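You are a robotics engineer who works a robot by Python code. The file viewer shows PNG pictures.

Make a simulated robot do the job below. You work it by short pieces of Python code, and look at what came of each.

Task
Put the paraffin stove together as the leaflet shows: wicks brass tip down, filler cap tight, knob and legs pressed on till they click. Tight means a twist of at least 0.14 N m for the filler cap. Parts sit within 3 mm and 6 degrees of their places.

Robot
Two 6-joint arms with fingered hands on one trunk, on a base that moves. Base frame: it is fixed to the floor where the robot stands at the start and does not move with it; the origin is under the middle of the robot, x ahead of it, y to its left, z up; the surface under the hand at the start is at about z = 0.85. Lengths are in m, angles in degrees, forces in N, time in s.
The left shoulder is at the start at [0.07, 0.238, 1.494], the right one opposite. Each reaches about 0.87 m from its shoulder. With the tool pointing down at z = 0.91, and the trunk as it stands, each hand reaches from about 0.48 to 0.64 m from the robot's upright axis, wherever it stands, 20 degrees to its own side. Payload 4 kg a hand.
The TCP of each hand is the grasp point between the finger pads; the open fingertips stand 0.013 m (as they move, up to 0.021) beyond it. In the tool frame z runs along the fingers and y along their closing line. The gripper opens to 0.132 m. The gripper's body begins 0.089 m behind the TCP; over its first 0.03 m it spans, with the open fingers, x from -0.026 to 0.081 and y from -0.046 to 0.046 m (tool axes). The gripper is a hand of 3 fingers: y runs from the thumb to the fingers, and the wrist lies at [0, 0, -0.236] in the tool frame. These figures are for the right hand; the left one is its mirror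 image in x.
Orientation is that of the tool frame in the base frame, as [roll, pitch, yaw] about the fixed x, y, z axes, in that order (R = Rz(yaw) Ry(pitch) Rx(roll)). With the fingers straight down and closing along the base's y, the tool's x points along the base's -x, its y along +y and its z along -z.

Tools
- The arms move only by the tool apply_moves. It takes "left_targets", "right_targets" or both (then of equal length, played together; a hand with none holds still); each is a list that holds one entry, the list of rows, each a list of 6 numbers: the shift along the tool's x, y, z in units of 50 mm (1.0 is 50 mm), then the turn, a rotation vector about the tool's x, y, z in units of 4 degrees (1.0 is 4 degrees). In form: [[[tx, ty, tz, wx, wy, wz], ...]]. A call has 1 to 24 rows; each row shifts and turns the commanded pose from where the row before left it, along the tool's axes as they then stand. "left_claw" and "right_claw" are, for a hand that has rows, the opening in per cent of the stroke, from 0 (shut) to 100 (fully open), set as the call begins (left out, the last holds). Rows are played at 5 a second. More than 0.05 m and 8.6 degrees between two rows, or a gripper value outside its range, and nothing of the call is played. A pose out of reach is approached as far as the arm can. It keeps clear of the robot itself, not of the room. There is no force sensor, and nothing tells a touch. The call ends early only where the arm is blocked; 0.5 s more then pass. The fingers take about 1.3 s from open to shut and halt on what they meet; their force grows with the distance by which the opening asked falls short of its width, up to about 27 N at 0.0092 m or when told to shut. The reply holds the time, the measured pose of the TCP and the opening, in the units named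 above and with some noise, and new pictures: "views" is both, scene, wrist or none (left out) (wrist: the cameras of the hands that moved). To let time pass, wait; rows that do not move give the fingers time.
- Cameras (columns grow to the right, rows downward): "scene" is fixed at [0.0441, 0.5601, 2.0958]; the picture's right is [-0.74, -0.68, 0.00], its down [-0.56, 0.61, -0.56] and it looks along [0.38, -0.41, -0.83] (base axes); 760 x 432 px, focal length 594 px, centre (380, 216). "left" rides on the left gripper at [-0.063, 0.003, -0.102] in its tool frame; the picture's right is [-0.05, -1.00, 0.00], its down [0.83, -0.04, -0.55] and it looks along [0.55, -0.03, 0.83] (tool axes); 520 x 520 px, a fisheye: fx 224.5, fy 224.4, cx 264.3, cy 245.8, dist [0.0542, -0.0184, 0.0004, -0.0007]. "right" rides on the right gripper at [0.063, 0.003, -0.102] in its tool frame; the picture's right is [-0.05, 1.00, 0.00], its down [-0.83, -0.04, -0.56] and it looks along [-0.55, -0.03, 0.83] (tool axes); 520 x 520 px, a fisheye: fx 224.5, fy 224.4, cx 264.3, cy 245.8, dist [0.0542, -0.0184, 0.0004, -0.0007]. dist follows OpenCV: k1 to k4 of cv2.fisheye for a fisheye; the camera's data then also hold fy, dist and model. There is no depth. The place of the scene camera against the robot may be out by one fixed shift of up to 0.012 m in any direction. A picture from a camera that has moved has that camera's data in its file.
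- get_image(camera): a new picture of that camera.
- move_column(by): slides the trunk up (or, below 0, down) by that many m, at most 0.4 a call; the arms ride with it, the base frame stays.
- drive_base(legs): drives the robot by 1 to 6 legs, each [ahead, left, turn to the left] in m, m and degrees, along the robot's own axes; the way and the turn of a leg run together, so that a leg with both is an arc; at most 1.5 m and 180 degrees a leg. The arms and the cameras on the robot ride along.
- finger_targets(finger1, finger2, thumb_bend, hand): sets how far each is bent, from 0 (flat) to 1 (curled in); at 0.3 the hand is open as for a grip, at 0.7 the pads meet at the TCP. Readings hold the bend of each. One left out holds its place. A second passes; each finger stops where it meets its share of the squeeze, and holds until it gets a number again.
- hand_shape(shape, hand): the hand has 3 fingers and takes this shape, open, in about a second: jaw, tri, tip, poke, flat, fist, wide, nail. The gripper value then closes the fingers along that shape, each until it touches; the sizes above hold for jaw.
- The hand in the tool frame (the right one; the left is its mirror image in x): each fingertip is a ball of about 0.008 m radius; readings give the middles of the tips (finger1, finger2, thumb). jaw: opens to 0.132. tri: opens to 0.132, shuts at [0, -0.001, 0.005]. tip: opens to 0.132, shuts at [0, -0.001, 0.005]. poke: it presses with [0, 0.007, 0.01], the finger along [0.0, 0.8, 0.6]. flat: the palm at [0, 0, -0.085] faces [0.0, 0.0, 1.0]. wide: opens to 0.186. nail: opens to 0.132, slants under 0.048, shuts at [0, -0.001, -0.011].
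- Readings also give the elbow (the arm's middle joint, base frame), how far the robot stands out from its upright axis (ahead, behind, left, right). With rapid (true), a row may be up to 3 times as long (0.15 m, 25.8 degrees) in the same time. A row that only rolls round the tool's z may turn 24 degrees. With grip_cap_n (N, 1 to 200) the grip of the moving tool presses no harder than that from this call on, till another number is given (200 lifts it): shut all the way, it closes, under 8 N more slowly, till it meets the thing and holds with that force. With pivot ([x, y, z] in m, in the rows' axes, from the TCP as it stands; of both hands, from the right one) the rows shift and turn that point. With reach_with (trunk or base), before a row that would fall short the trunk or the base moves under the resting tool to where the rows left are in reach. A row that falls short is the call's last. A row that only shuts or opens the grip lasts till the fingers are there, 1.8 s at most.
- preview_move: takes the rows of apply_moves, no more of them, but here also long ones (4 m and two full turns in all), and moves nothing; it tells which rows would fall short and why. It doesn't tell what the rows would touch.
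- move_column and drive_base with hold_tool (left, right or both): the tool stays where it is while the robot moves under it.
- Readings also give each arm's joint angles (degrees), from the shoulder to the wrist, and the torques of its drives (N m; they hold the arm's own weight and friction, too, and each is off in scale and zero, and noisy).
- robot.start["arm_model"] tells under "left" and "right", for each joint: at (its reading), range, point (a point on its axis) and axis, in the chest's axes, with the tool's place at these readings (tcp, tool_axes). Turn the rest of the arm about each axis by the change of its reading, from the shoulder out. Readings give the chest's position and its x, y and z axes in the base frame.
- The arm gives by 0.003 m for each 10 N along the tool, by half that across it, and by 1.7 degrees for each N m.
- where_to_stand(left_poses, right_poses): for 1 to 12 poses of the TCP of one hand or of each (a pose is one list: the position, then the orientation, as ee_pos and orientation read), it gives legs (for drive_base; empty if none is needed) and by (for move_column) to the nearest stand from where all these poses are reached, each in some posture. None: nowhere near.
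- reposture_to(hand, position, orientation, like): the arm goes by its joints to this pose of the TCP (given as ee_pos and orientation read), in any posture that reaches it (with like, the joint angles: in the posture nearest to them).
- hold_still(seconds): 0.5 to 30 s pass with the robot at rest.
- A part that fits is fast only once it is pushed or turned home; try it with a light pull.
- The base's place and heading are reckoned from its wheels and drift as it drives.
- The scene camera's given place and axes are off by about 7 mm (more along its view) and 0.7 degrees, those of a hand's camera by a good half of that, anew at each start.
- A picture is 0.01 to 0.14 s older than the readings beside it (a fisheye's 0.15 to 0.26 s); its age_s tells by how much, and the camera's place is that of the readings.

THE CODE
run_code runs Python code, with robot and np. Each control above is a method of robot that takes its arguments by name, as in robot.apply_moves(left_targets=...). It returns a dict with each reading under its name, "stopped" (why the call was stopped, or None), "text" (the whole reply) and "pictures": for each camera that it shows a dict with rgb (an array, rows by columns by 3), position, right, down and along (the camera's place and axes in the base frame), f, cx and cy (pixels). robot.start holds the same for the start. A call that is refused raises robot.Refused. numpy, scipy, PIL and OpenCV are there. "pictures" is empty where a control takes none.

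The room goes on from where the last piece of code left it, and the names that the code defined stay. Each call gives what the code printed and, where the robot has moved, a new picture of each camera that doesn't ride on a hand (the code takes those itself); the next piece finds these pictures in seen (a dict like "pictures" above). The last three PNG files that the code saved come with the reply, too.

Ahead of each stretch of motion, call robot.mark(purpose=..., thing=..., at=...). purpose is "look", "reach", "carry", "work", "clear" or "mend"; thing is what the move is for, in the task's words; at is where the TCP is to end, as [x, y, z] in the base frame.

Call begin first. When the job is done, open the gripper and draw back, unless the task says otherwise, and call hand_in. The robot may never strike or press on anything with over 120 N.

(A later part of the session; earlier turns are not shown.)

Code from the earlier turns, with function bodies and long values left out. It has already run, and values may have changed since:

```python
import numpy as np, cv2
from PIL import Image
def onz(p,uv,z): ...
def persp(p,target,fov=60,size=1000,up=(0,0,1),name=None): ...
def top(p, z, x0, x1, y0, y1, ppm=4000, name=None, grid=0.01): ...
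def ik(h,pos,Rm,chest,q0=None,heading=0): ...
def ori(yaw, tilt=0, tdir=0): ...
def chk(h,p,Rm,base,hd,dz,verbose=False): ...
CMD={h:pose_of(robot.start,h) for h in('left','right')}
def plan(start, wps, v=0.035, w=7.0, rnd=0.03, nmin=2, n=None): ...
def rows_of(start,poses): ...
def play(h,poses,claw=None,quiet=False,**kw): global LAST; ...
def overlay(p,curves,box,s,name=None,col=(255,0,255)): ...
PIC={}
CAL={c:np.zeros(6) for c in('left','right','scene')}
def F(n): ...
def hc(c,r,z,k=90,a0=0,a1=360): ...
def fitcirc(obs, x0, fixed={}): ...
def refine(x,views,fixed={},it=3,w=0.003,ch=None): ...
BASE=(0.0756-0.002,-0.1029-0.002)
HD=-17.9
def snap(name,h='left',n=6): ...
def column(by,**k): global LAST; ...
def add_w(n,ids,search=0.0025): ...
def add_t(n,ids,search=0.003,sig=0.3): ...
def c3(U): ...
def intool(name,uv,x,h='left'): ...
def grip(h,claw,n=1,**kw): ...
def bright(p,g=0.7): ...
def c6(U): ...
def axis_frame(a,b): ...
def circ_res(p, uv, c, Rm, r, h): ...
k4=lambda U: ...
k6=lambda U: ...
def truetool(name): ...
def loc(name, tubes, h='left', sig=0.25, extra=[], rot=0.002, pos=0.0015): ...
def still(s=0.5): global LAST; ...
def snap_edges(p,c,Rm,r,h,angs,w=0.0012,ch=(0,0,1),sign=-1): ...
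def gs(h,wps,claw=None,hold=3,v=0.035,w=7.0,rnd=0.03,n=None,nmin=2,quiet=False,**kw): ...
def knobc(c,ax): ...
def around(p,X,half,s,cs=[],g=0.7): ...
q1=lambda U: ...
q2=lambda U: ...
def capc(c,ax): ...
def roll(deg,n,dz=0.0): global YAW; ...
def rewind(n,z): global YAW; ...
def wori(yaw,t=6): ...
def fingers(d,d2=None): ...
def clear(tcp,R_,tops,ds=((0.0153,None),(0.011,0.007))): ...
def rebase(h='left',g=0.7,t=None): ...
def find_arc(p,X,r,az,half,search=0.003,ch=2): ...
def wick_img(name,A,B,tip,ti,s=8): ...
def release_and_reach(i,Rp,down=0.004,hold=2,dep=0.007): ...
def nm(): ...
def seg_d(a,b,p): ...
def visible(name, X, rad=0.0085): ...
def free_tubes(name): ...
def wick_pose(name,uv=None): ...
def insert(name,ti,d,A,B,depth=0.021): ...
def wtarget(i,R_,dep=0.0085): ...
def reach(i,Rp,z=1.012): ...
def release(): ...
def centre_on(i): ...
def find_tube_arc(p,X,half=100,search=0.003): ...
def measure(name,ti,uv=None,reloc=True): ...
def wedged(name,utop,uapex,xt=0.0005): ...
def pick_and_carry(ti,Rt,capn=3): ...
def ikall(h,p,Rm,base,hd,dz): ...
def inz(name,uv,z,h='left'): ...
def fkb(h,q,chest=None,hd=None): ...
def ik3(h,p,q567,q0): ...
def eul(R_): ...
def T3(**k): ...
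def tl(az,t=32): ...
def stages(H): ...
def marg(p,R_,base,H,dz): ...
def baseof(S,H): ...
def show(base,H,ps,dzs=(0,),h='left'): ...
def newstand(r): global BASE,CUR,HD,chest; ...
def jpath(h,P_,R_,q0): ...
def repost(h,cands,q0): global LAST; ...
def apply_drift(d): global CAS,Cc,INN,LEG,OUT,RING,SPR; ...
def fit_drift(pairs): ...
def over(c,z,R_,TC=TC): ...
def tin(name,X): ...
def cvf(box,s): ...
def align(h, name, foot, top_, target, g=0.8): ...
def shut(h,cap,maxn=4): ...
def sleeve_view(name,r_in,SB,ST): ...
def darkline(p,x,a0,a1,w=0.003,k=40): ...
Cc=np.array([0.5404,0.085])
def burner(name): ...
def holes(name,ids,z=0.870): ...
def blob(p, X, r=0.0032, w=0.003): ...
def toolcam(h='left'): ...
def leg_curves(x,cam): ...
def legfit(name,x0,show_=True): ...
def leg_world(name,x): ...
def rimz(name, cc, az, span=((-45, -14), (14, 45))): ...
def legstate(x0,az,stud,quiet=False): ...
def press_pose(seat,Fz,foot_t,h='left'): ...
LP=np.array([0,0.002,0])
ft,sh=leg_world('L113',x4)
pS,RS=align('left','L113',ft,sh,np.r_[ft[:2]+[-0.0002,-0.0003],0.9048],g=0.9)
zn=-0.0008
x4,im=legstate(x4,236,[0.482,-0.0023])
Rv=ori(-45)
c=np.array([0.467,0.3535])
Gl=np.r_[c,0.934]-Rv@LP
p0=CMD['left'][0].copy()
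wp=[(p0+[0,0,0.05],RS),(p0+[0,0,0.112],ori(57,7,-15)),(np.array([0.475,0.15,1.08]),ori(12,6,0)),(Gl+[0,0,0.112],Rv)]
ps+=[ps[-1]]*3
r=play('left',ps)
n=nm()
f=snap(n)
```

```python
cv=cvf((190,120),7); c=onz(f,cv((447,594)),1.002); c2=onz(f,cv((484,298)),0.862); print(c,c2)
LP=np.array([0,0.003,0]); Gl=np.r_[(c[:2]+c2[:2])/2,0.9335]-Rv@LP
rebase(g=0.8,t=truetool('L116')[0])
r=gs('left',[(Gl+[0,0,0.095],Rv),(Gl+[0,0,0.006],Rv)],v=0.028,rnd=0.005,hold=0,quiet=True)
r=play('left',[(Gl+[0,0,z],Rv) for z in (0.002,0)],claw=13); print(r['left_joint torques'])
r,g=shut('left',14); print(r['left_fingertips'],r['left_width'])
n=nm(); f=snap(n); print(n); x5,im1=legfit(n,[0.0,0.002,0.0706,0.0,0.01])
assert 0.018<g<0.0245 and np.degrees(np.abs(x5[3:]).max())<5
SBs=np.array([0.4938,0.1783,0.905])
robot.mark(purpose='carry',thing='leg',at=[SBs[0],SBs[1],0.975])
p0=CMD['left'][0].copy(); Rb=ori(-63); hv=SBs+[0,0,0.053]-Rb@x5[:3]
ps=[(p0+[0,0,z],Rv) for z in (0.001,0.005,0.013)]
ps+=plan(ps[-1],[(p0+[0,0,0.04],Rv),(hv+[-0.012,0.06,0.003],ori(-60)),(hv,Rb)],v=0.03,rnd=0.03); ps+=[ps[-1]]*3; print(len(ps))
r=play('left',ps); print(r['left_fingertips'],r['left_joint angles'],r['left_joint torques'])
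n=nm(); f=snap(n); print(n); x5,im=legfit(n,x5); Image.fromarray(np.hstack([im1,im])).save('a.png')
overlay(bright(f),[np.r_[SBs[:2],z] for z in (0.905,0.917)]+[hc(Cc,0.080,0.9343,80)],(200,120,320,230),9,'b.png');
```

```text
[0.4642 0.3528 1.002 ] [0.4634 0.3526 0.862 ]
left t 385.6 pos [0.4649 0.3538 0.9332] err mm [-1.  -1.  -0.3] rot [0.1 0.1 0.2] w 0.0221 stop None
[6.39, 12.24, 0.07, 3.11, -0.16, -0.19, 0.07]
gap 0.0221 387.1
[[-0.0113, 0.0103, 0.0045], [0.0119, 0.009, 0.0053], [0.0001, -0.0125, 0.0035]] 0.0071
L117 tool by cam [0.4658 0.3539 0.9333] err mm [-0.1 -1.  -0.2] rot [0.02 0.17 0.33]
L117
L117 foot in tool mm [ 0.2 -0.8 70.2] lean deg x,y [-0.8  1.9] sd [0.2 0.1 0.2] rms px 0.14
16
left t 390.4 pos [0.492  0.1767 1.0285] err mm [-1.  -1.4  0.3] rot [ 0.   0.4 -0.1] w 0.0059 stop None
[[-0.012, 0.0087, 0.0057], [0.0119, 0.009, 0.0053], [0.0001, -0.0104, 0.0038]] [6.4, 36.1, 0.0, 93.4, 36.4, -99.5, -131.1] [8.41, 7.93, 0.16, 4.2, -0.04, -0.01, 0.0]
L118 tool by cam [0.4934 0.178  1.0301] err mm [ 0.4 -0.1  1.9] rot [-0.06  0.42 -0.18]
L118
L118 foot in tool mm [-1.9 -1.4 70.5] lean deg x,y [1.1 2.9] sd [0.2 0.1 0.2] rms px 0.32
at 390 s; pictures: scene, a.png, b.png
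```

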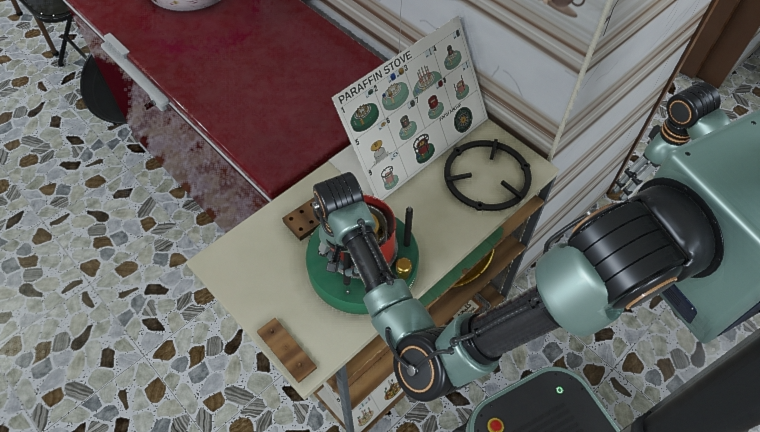

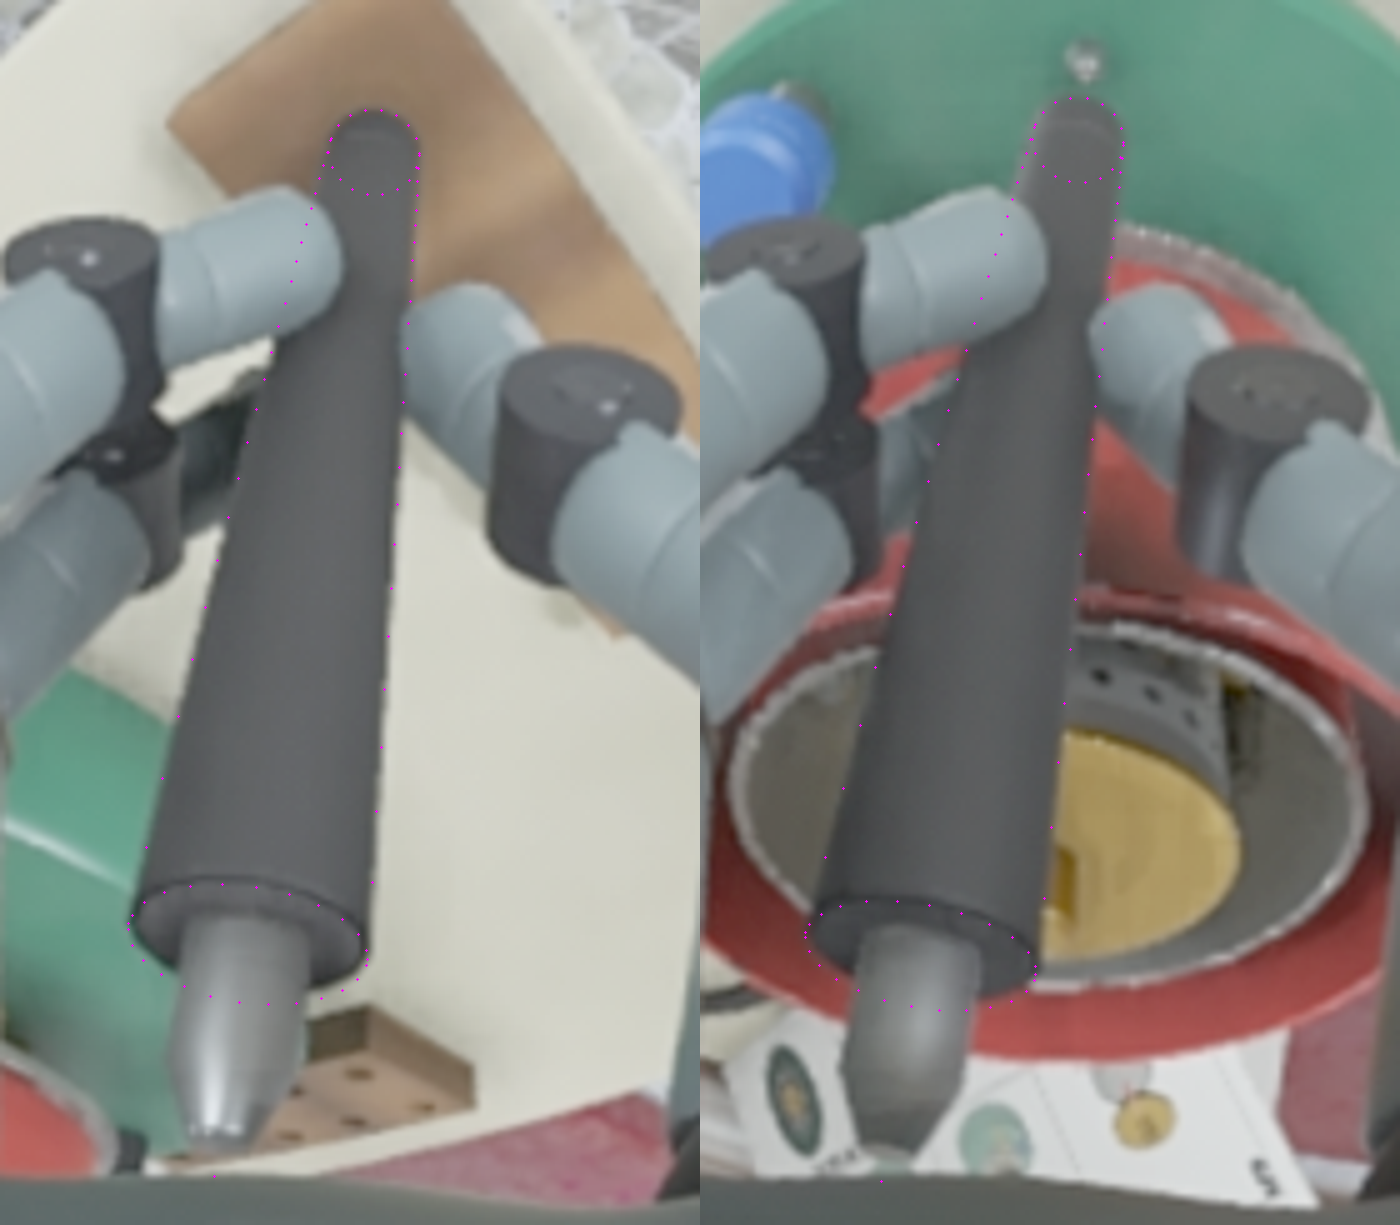

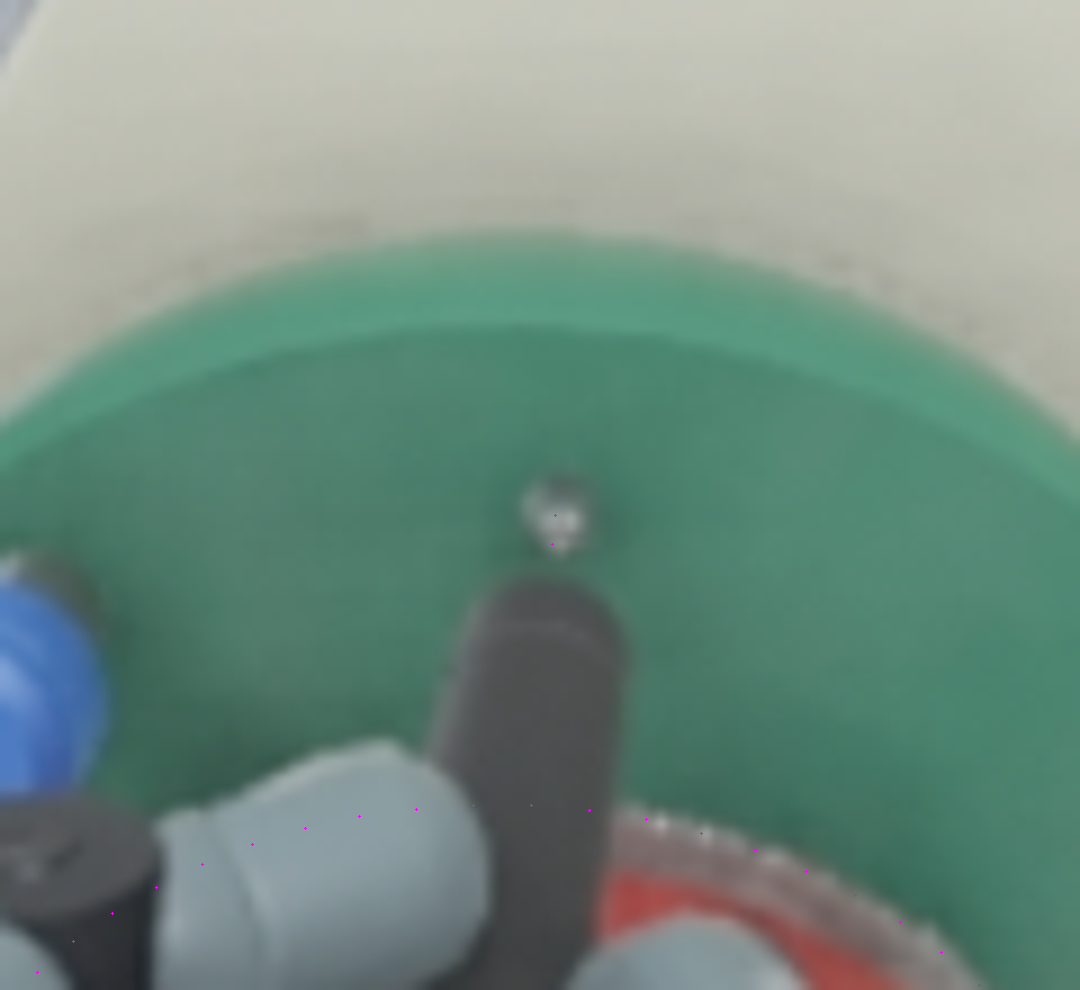

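```python
cv=cvf((200,120),9); a=onz(f,cv((558,534)),0.917); b=onz(f,cv((561,504)),0.905); print(a,b)
stud=np.r_[(a[:2]+b[:2])/2,0.9048]
ft,sh=leg_world('L118',x5); print(ft,sh)
pS,RS=align('left','L118',ft,sh,stud,g=0.95); print(pS,pS-CMD['left'][0])
r=gs('left',[(pS+[0,0,0.035],RS),(pS+[0,0,0.018],RS)],v=0.014,w=2.2,hold=0,quiet=True,rnd=0.004)
r=play('left',[(pS+[0,0,z],RS) for z in (0.015,0.012,0.0085,0.006,0.006,0.006)]); print(r['left_fingertips'],r['left_joint angles'])
x5,im=legstate(x5,116,[0.4943,0.1785]); Image.fromarray(im).save('a.png')
```

```text
[0.4938 0.1796 0.917 ] [0.4938 0.1798 0.905 ]
[0.4933 0.1802 0.9596] [0.4892 0.1749 1.0995]
[0.4958 0.1801 0.9749] [ 0.0024  0.002  -0.0548]
left t 392.9 pos [0.4953 0.1802 0.9793] err mm [-0.5  0.1 -1.6] rot [ 0.1  0.2 -0.1] w 0.0059 stop None
[[-0.012, 0.0087, 0.0057], [0.0119, 0.009, 0.0053], [0.0001, -0.0104, 0.0038]] [7.1, 32.8, 0.0, 83.9, 34.9, -93.0, -136.4]
L119 foot in tool mm [-1.9 -1.3 71.1] lean deg x,y [1.5 3. ] sd [0.1 0.1 0.2] rms px 0.13
  foot [0.4923 0.1796 0.9088] top-foot mm [-0.6 -1.4] rim z 1.03 shoulder over rim mm 18.8 hand over aim mm -1.0 torques [8.42, 8.0, 0.16, 5.21, -0.01, -0.14, 0.05]
at 393 s; pictures: scene, a.png
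```

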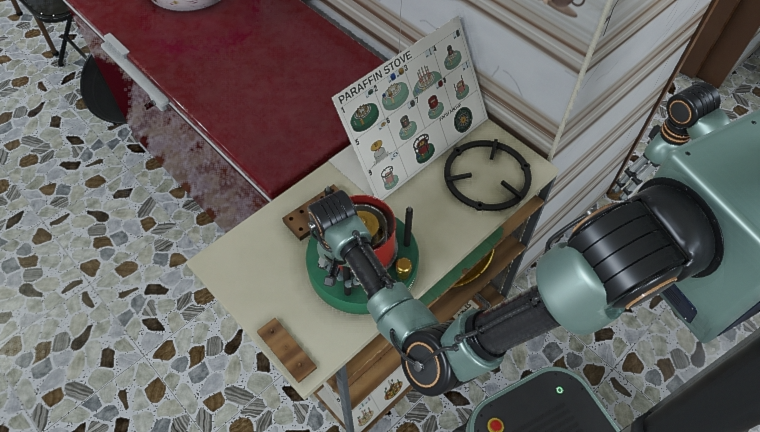

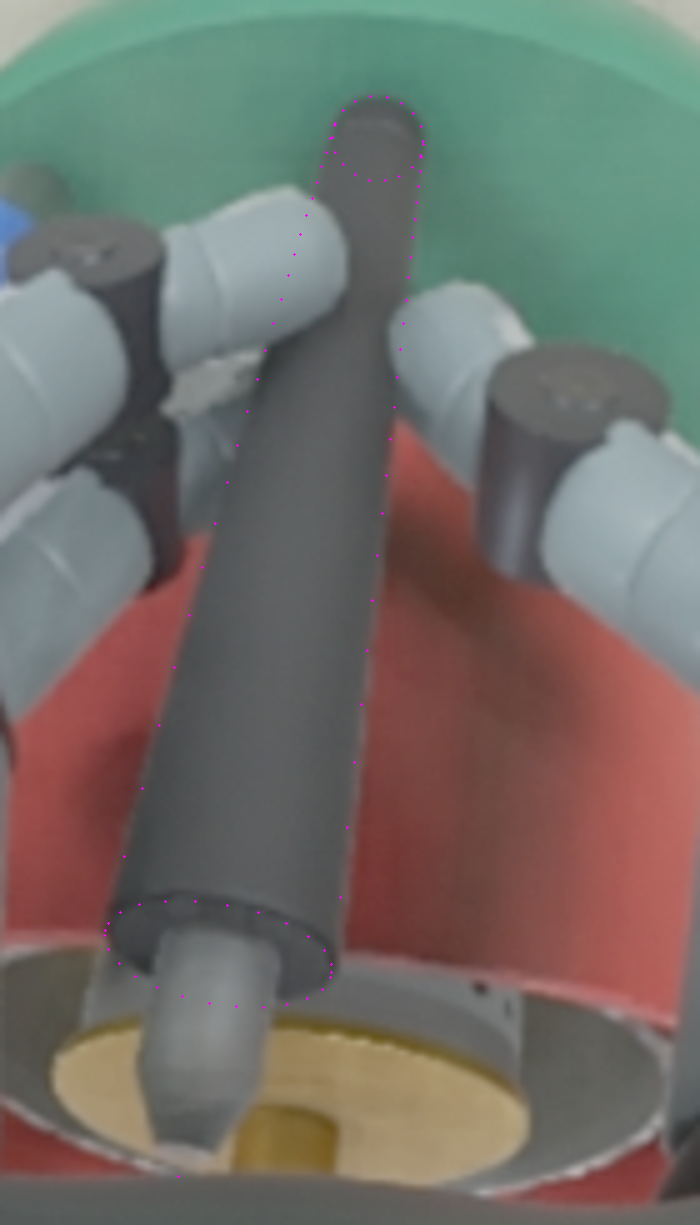

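```python
robot.mark(purpose='work',thing='leg',at=pS.tolist())
ft,sh=leg_world('L119',x5)
pS,RS=align('left','L119',ft,sh,np.r_[ft[:2]+[0.0003,0],0.9048],g=0.7); print(pS)
r=play('left',[(pS+[0,0,z],RS) for z in (0.003,0.0,-0.004,-0.009,-0.013,-0.016,-0.018,-0.018)]); print(r['left_fingertips'],r['left_joint torques'])
r=play('left',[(pS+[0,0,z],RS) for z in (-0.012,-0.005,zn,zn+0.001,zn+0.0015,zn+0.0015,zn+0.0015)]); print(r['left_fingertips'])
x5,im=legstate(x5,116,[0.4943,0.1785]); Image.fromarray(im).save('a.png')
```

```text
[0.495  0.1804 0.9761]
left t 394.6 pos [0.4962 0.1799 0.9712] err mm [ 1.2 -0.5 13.1] rot [ 0.  -0.4 -0.2] w 0.0083 stop None
[[-0.012, 0.0087, 0.0057], [0.0114, 0.0078, 0.0049], [0.0003, -0.01, 0.0029]] [0.28, -0.24, 0.28, -1.47, 0.37, 0.89, -0.02]
left t 396.1 pos [0.4957 0.1802 0.9743] err mm [ 0.7 -0.2 -2.5] rot [-0.3  0.1 -0.2] w 0.0063 stop None
[[-0.0122, 0.0092, 0.005], [0.012, 0.0088, 0.005], [0.0003, -0.01, 0.0029]]
L120 foot in tool mm [-2.3 -0.8 68.7] lean deg x,y [1.5 2.7] sd [0.1 0.1 0.2] rms px 0.12
  foot [0.4926 0.1793 0.9056] top-foot mm [0.3 0.6] rim z 1.0293 shoulder over rim mm 16.3 hand over aim mm -2.5 torques [9.24, 9.3, 0.24, 5.69, -0.11, -0.34, -0.02]
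at 396 s; pictures: scene, a.png
```

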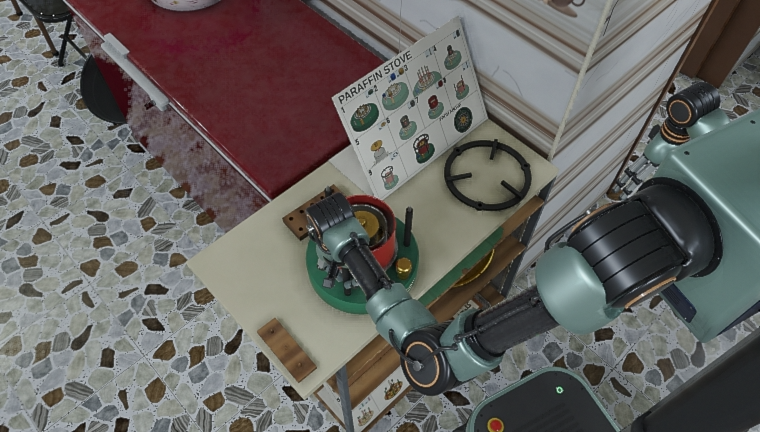

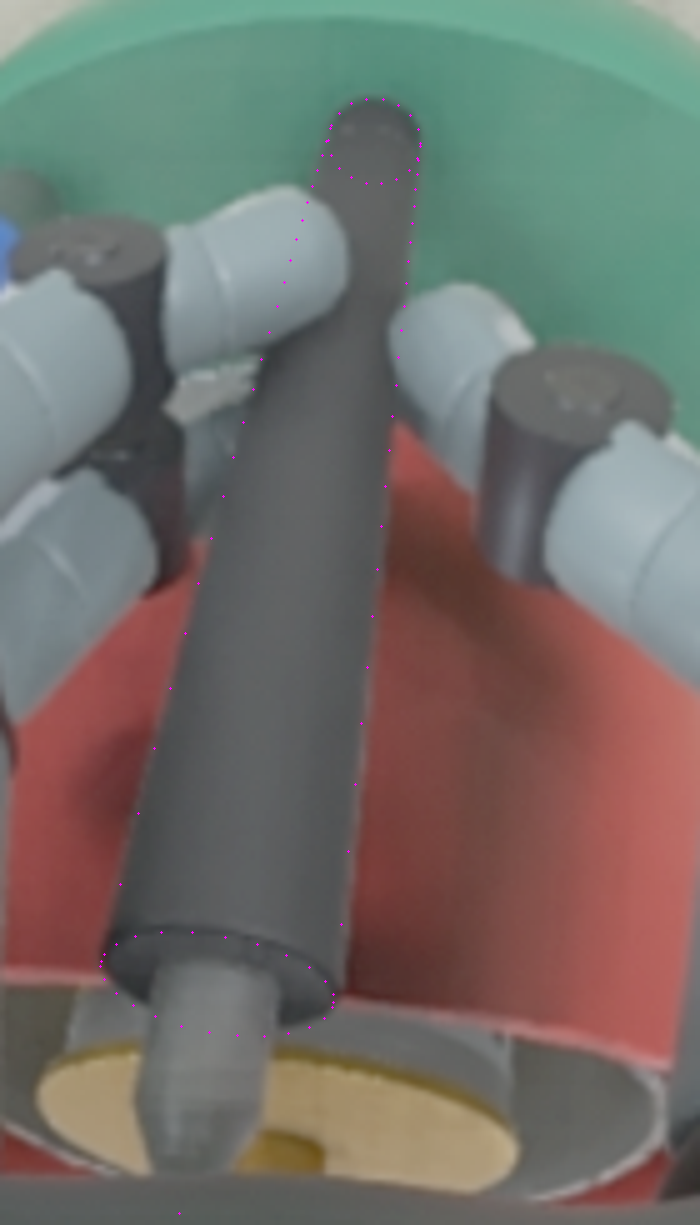

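```python
r=play('left',[(pS+[0,0,z],RS) for z in (zn+0.003,zn+0.003,zn+0.003)]); print(r['left_fingertips'])
x5,im2=legstate(x5,116,[0.4943,0.1785]); Image.fromarray(np.hstack([im,im2])).save('a.png')
```

```text
left t 396.8 pos [0.4955 0.1801 0.9746] err mm [ 0.5 -0.3 -3.7] rot [-0.1  0.2 -0. ] w 0.0063 stop None
[[-0.0122, 0.0092, 0.005], [0.012, 0.0088, 0.005], [-0.0003, -0.0114, 0.003]]
L121 foot in tool mm [-2.3 -0.8 68.9] lean deg x,y [1.4 2.7] sd [0.1 0.1 0.2] rms px 0.11
  foot [0.4924 0.1792 0.9058] top-foot mm [0.3 0.7] rim z 1.0292 shoulder over rim mm 16.5 hand over aim mm -3.6 torques [9.5, 10.04, 0.18, 6.15, 0.1, -0.6, -0.03]
at 397 s; pictures: scene, a.png
```

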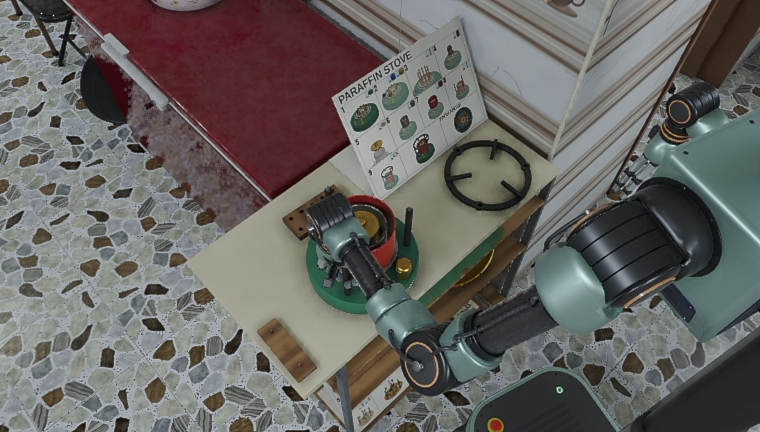

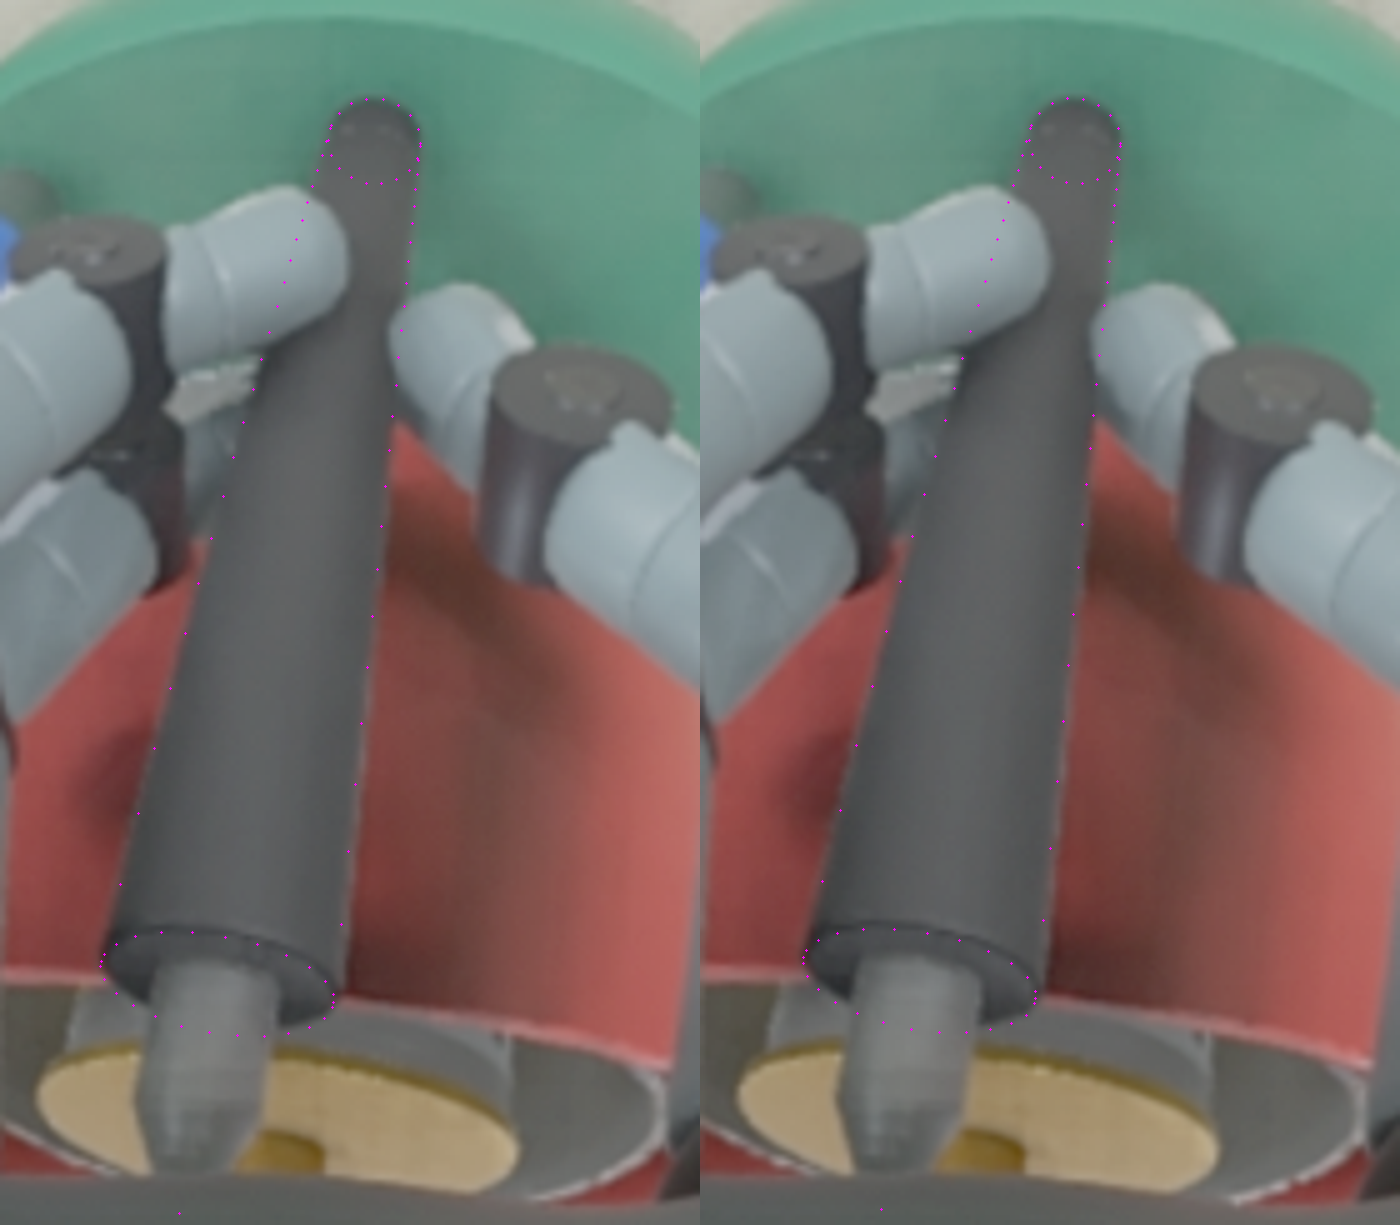

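```python
robot.mark(purpose='clear',thing='leg',at=(pS+[0,0,0.11]).tolist())
r=play('left',[(pS+[0.0005,0,zn],RS)]*2,claw=17,quiet=True); print(r['left_fingertips'],r['left_joint torques'])
RC=np.array([0.49,-0.33])
PV=dict(a=persp(bright(F('L88'),0.6),[*RC,0.86],50,900),b=persp(bright(F('L89'),0.6),[*RC,0.86],50,900),c=persp(bright(F('S6'),0.6),[*RC,0.86],11,900),d=persp(bright(F('R0'),0.6),[*RC,0.86],44,900))
Image.fromarray(np.vstack([np.hstack([PV['a']['rgb'],PV['b']['rgb']]),np.hstack([PV['c']['rgb'],PV['d']['rgb']])])).save('a.png')
print([(k,F(k)['position'].round(3)) for k in ('L88','L89','R0')], [k for k in PIC if k[0]=='R'], CAL['right'])
```

```text
[[-0.012, 0.0245, 0.004], [0.0118, 0.0245, 0.0052], [0.0, -0.0245, 0.0037]] [8.58, 7.94, 0.04, 4.58, -0.02, -0.05, 0.04]
[('L88', array([ 0.497, -0.126,  1.088])), ('L89', array([ 0.496, -0.128,  1.048])), ('R0', array([ 0.545, -0.131,  1.175]))] ['R0'] [-0.0002 -0.0042  0.0032 -0.0032  0.0013 -0.0019]
at 398 s; pictures: scene, a.png
```

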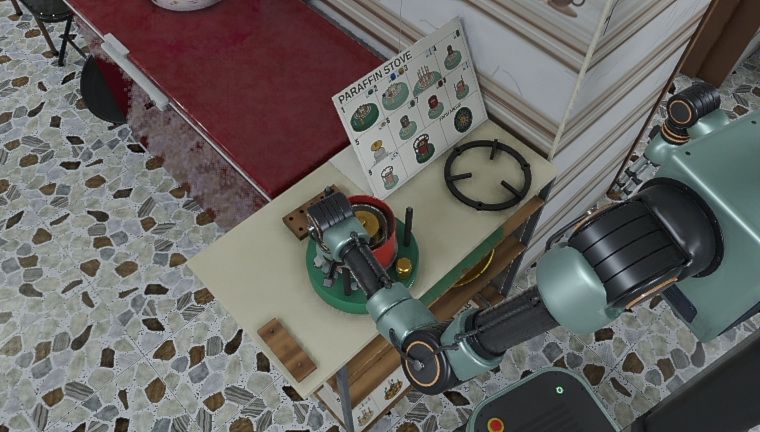

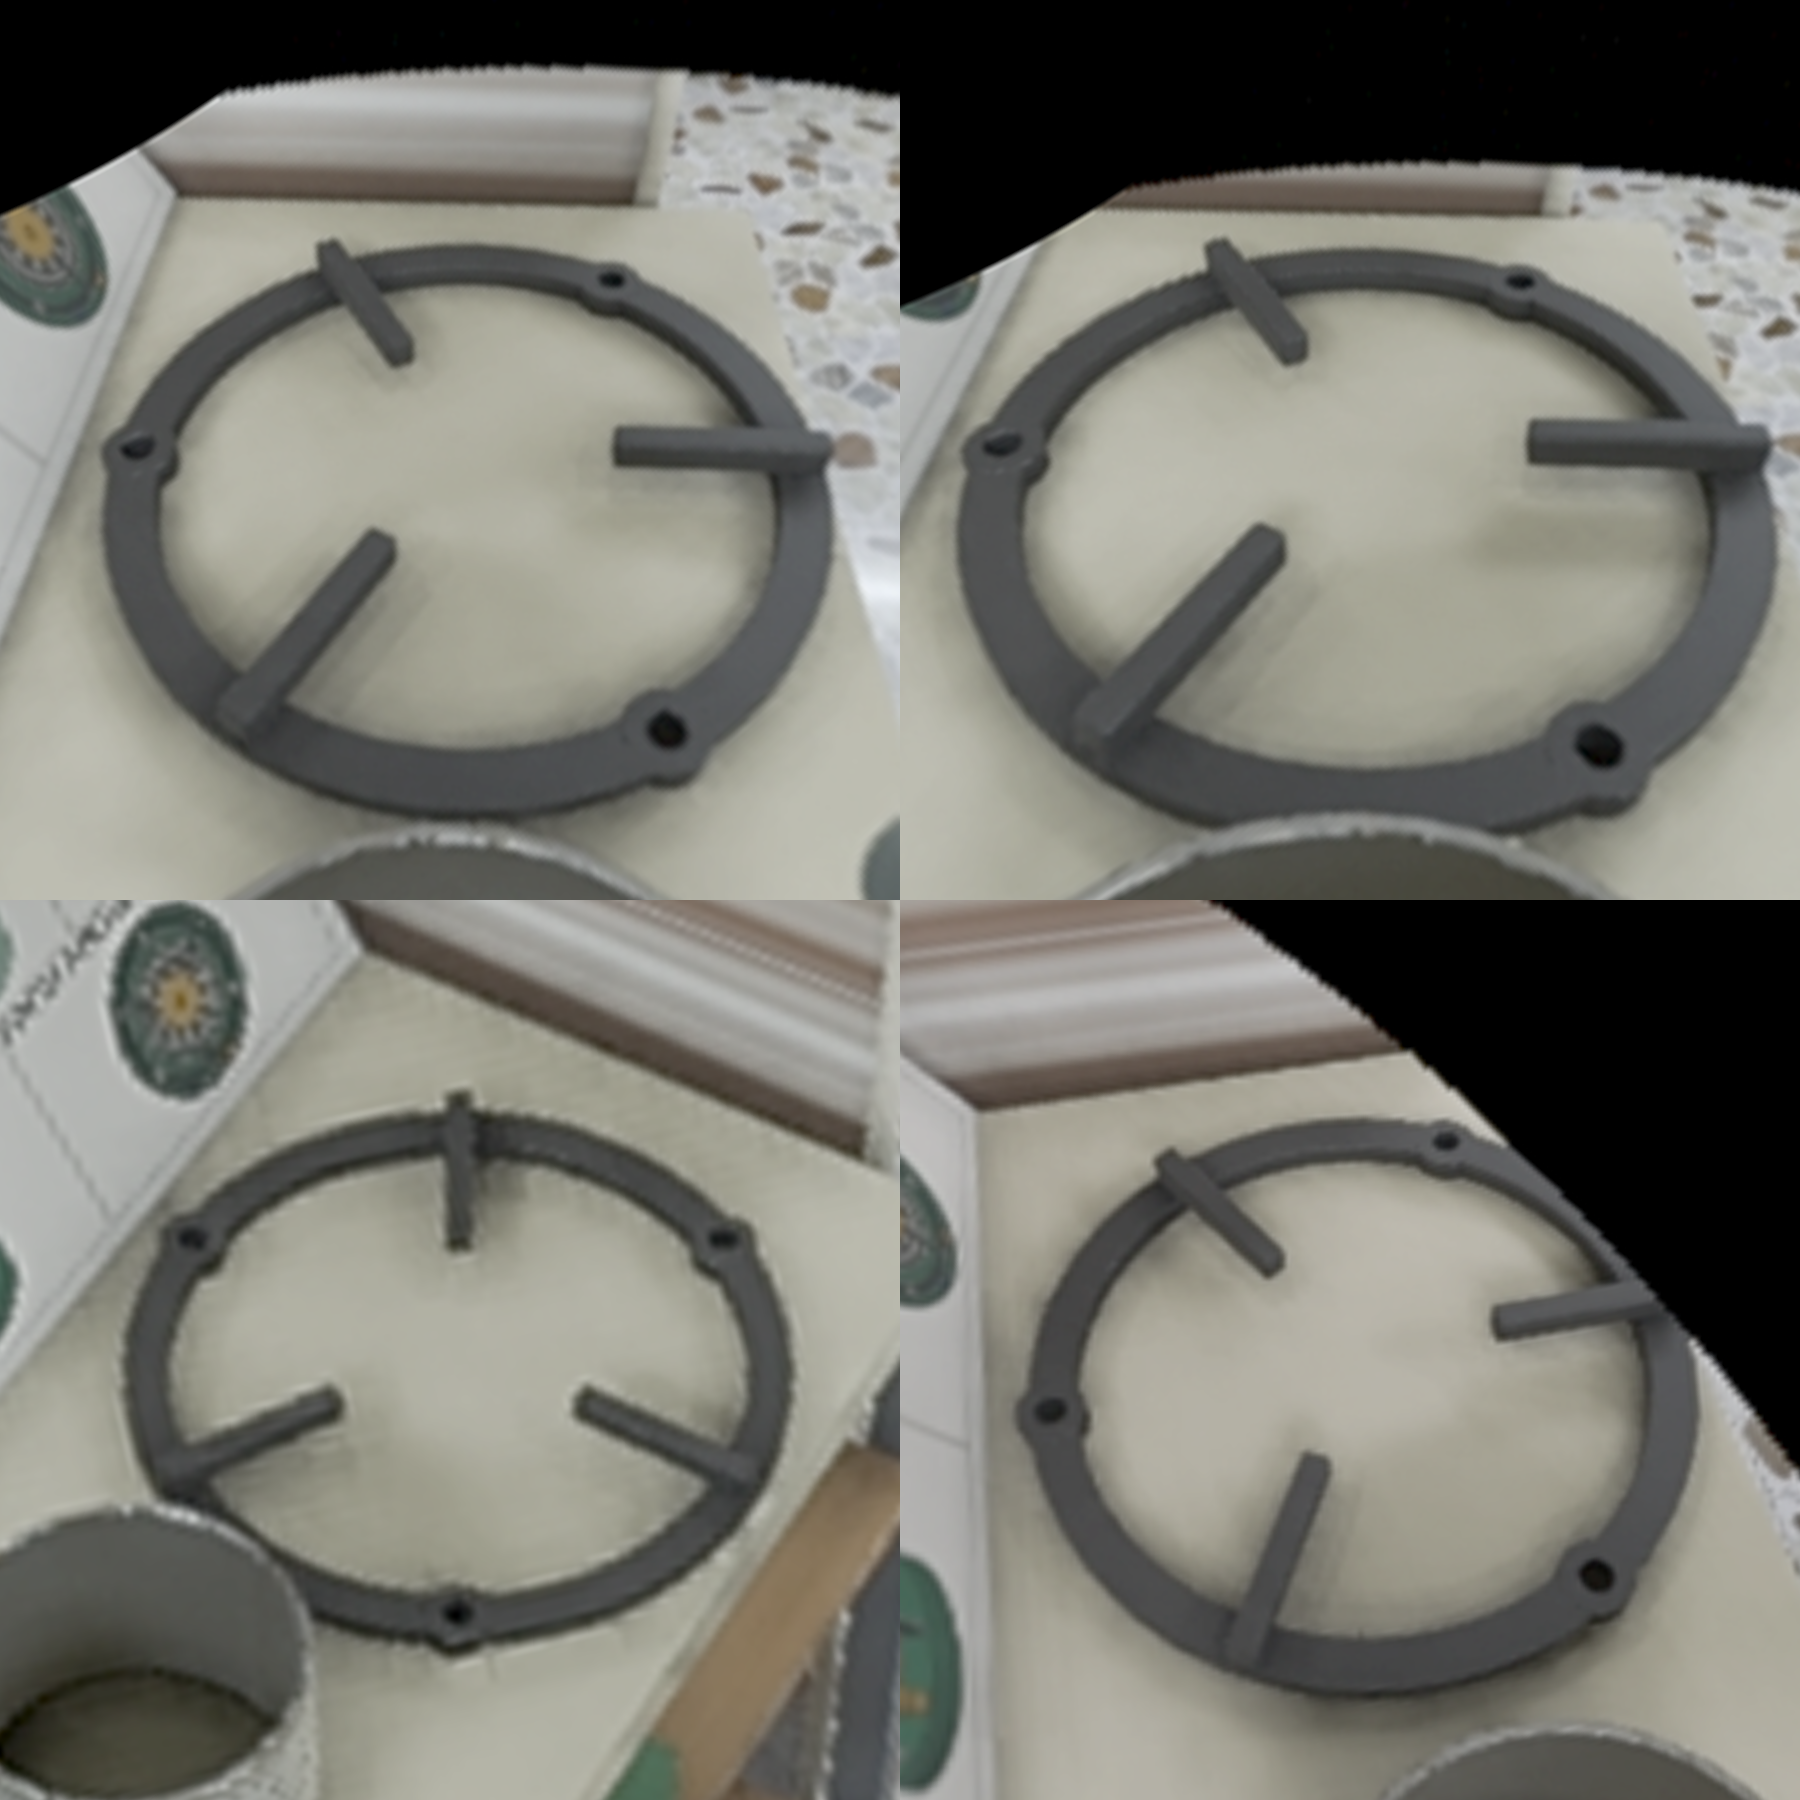

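```python
o=dict(a=(0,0),b=(900,0),c=(0,900),d=(900,900))
H1=T3(a=(137,446),b=(1002,442),d=(1050,1410),c=(192,1239)); H2=T3(a=(611,279),b=(1520,281),d=(1446,1141),c=(723,1239)); H3=T3(a=(667,730),b=(1599,746),d=(1597,1576),c=(457,1613))
for h in (H1,H2,H3): print(h)
for z in (0.856,0.858,0.860):
    Hs=np.array([onz(PV['a'],np.array(u_,float),z) for u_ in ((137,446),(611,279),(667,730))]); c=Hs.mean(0); print(z,c,np.linalg.norm(Hs-c,axis=1),np.degrees(np.arctan2(*(Hs-c)[:,1::-1].T)))
print('bar1 tip top corners',T3(a=(372,527),b=(1260,521),d=(1306,1452)),T3(a=(396,537),b=(1286,533),d=(1331,1458)))
print('bar2 tip top corners',T3(a=(616,426),b=(1530,420),d=(1493,1308)))
print('bar3 outer top',T3(a=(328,241),b=(1217,240),d=(1165,1153),c=(459,1094)))
print('bar3 tip bottom',T3(a=(402,364),b=(1297,362),d=(1275,1274),c=(459,1250)))
for z in (0.858,): print([np.linalg.norm((onz(PV['a'],np.array(u_,float),z)-c)[:2]).round(4) for u_ in ((470,244),(470,748),(160,525),(104,520),(833,530),(470,272))])
im=top(bright(F('L88'),0.6),0.858,0.36,0.63,-0.47,-0.19,3500,grid=0.02); im2=top(bright(F('R0'),0.6),0.858,0.36,0.63,-0.47,-0.19,3500,grid=0.02); Image.fromarray(np.hstack([im,im2])).save('a.png')
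```

```text
(array([ 0.5893, -0.3325,  0.8628]), array([-3.1, -0.2, -1.8,  2.3,  2.6, -2.5,  1.2,  0.4]))
(array([ 0.4275, -0.414 ,  0.8605]), array([-2.5, -0. , -0. ,  1.3,  1.8, -3.6, -0.8,  2.3]))
(array([ 0.4396, -0.2333,  0.8606]), array([-3.4,  0.2,  0.8,  4.5,  2.3, -3.5, -0.3, -0.6]))
0.856 [ 0.4846 -0.3313  0.856 ] [0.1067 0.1065 0.1068] [  -3.9704 -123.8994  116.1601]
0.858 [ 0.4847 -0.3295  0.858 ] [0.1058 0.1056 0.1058] [  -3.9704 -123.8994  116.1601]
0.86 [ 0.4848 -0.3277  0.86  ] [0.1049 0.1047 0.1049] [  -3.9704 -123.8994  116.1601]
bar1 tip top corners (array([ 0.5139, -0.2905,  0.8726]), array([-2.9,  0.2, -1.6,  2.7,  3.3, -3.1])) (array([ 0.5072, -0.2862,  0.873 ]), array([-3.1,  1. , -0.9,  1.8,  2.9, -3. ]))
bar2 tip top corners (array([ 0.4409, -0.3251,  0.874 ]), array([-4. ,  1.2, -0.4,  0.8,  3.6, -2.3]))
bar3 outer top (array([ 0.5334, -0.4246,  0.8726]), array([-3.1,  0.1, -0.2,  1.4,  2.5, -2.8,  0.1,  1. ]))
bar3 tip bottom (array([ 0.5059, -0.3684,  0.8619]), array([-2.2,  0.1, -1.5,  1.6,  2.5, -4.5, -0.8,  2.3]))
[np.float64(0.1135), np.float64(0.0964), np.float64(0.0956), np.float64(0.1118), np.float64(0.1123), np.float64(0.0957)]
at 398 s; pictures: a.png
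```

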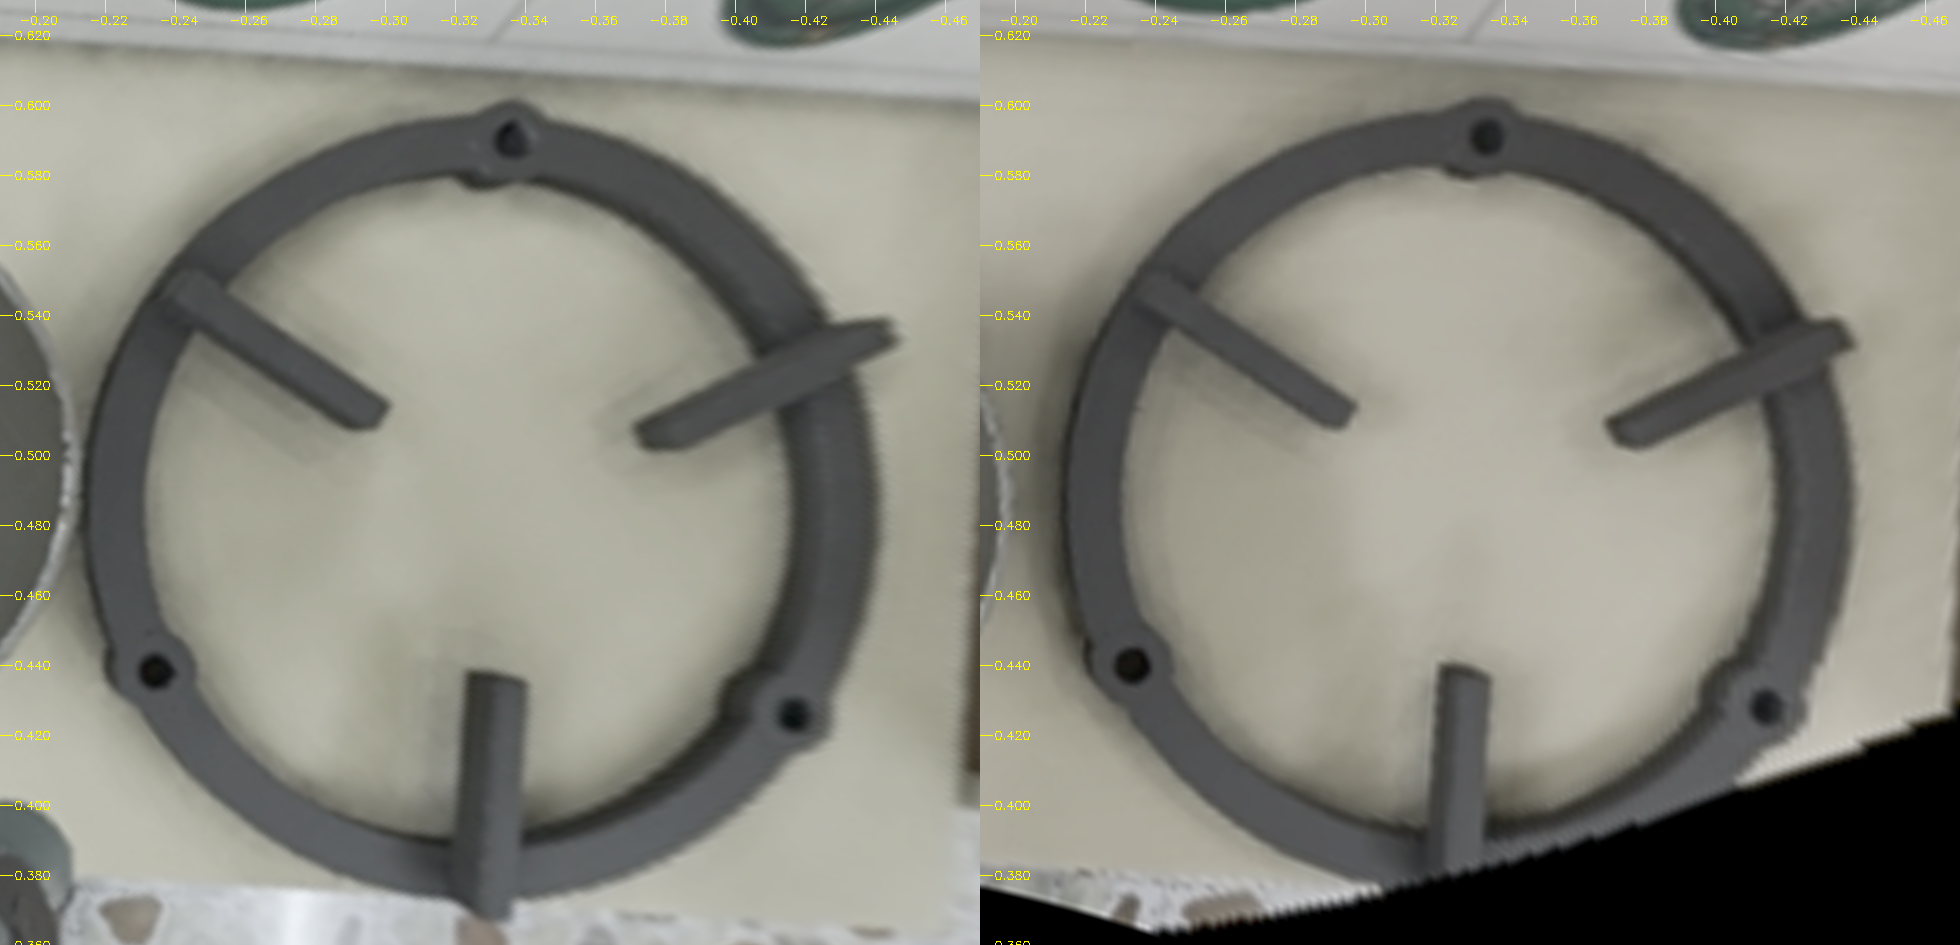

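```python
RC=np.array([0.4850,-0.3275]); AZ=176.0
def ring_pose(c,zb,az=AZ,roll=3.4):
    # tool pose for the bar at azimuth az of a ring whose underside is at zb
    e=np.array([np.cos(np.radians(az)),np.sin(np.radians(az)),0]); R_=ori(az+90,roll,az+180)
    ft=np.array([0,0.0415,0.005]); return np.r_[c[:2],zb+0.0085]+e*0.1204-R_@ft,R_
p,R_=ring_pose(RC,0.85); print(p,R_[:,1],'thumb',p+R_@[0,-0.042,0.004],'finger',p+R_@[0,0.0415,0.005])
def ikq(p,R_,base,H,dz,q0=(10,20,0,80,15,-90,-150)):
    q,e,el=ik('left',p,R_,np.array([base[0]+0.003,base[1],1.494+dz]),q0=list(q0),heading=H); return np.round(q[[0,1,3,4,5,6]]).astype(int),round(e)
for S_,H in [((-0.02,-0.12),-28),((0.0,-0.10),-28),((-0.02,-0.14),-22),((0.0,-0.14),-20),((-0.03,-0.06),-30)]:
    b=baseof(S_,H); print(S_,H,b.round(3))
    for dz in (0,-0.05):
        print('  ',dz,[ikq(*ring_pose(c,z),b,H,dz) for c,z in ((RC,0.85),((RC+Cc)/2,1.072),(Cc,1.072),(Cc,1.045))])
```

```text
[ 0.4059 -0.322   0.866 ] [-0.9958  0.0696 -0.0593] thumb [ 0.448  -0.3249  0.8645] finger [ 0.3649 -0.3191  0.8585]
(-0.02, -0.12) -28 [-0.194 -0.297]
   0 [(array([  25,    2,   48,    0,  -71, -157]), 0), (array([  11,   41,   95,   40, -102, -153]), 0), (array([  -4,   70,   75,   71,  -77, -170]), 0), (array([  -2,   65,   72,   66,  -77, -172]), 1)]
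   -0.05 [(array([  22,    2,   63,    0,  -82, -157]), 0), (array([  14,   45,   99,   45, -108, -150]), 0), (array([ -14,   84,   79,   86,  -72, -167]), 0), (array([  -7,   75,   77,   76,  -76, -169]), 0)]
(0.0, -0.1) -28 [-0.174 -0.277]
   0 [(array([  23,   -1,   52,   -3,  -72, -155]), 0), (array([   9,   39,  100,   38, -104, -150]), 0), (array([ -14,   76,   83,   77,  -71, -163]), 0), (array([ -10,   69,   80,   70,  -74, -166]), 0)]
   -0.05 [(array([  20,   -1,   66,   -3,  -83, -155]), 0), (array([  13,   42,  104,   44, -110, -146]), 0), (array([ -21,   90,   84,   91,  -67, -162]), 8), (array([ -26,   90,   85,   91,  -61, -161]), 1)]
(-0.02, -0.14) -22 [-0.174 -0.334]
   0 [(array([  23,   -1,   52,   -2,  -72, -161]), 0), (array([  14,   36,   95,   35, -105, -159]), 0), (array([   3,   63,   77,   62,  -82, -172]), 11), (array([   3,   60,   75,   58,  -80, -172]), 15)]
   -0.05 [(array([  20,   -2,   66,   -3,  -83, -161]), 0), (array([  17,   39,   99,   40, -111, -156]), 0), (array([   5,   69,   78,   67,  -87, -172]), 5), (array([   4,   66,   78,   64,  -84, -172]), 8)]
(0.0, -0.14) -20 [-0.147 -0.34 ]
   0 [(array([  19,   -4,   58,   -5,  -74, -162]), 0), (array([  11,   34,  100,   35, -106, -158]), 0), (array([   1,   64,   80,   63,  -82, -172]), 6), (array([   0,   61,   79,   60,  -80, -172]), 10)]
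   -0.05 [(array([  16,   -5,   71,   -5,  -84, -162]), 0), (array([  15,   38,  104,   40, -113, -155]), 0), (array([   2,   70,   82,   70,  -86, -171]), 0), (array([   1,   67,   81,   66,  -84, -172]), 2)]
(-0.03, -0.06) -30 [-0.21  -0.231]
   0 [(array([  39,   -1,   25,   -3,  -61, -152]), 0), (array([  18,   31,   92,   30, -106, -153]), 0), (array([   2,   64,   79,   63,  -84, -164]), 0), (array([   3,   60,   76,   59,  -83, -166]), 0)]
   -0.05 [(array([  31,   -2,   49,   -3,  -77, -153]), 0), (array([  21,   34,   96,   34, -113, -151]), 0), (array([   0,   72,   83,   71,  -85, -161]), 0), (array([   1,   67,   81,   66,  -84, -162]), 0)]
at 398 s; pictures: none, as the robot has not moved
```

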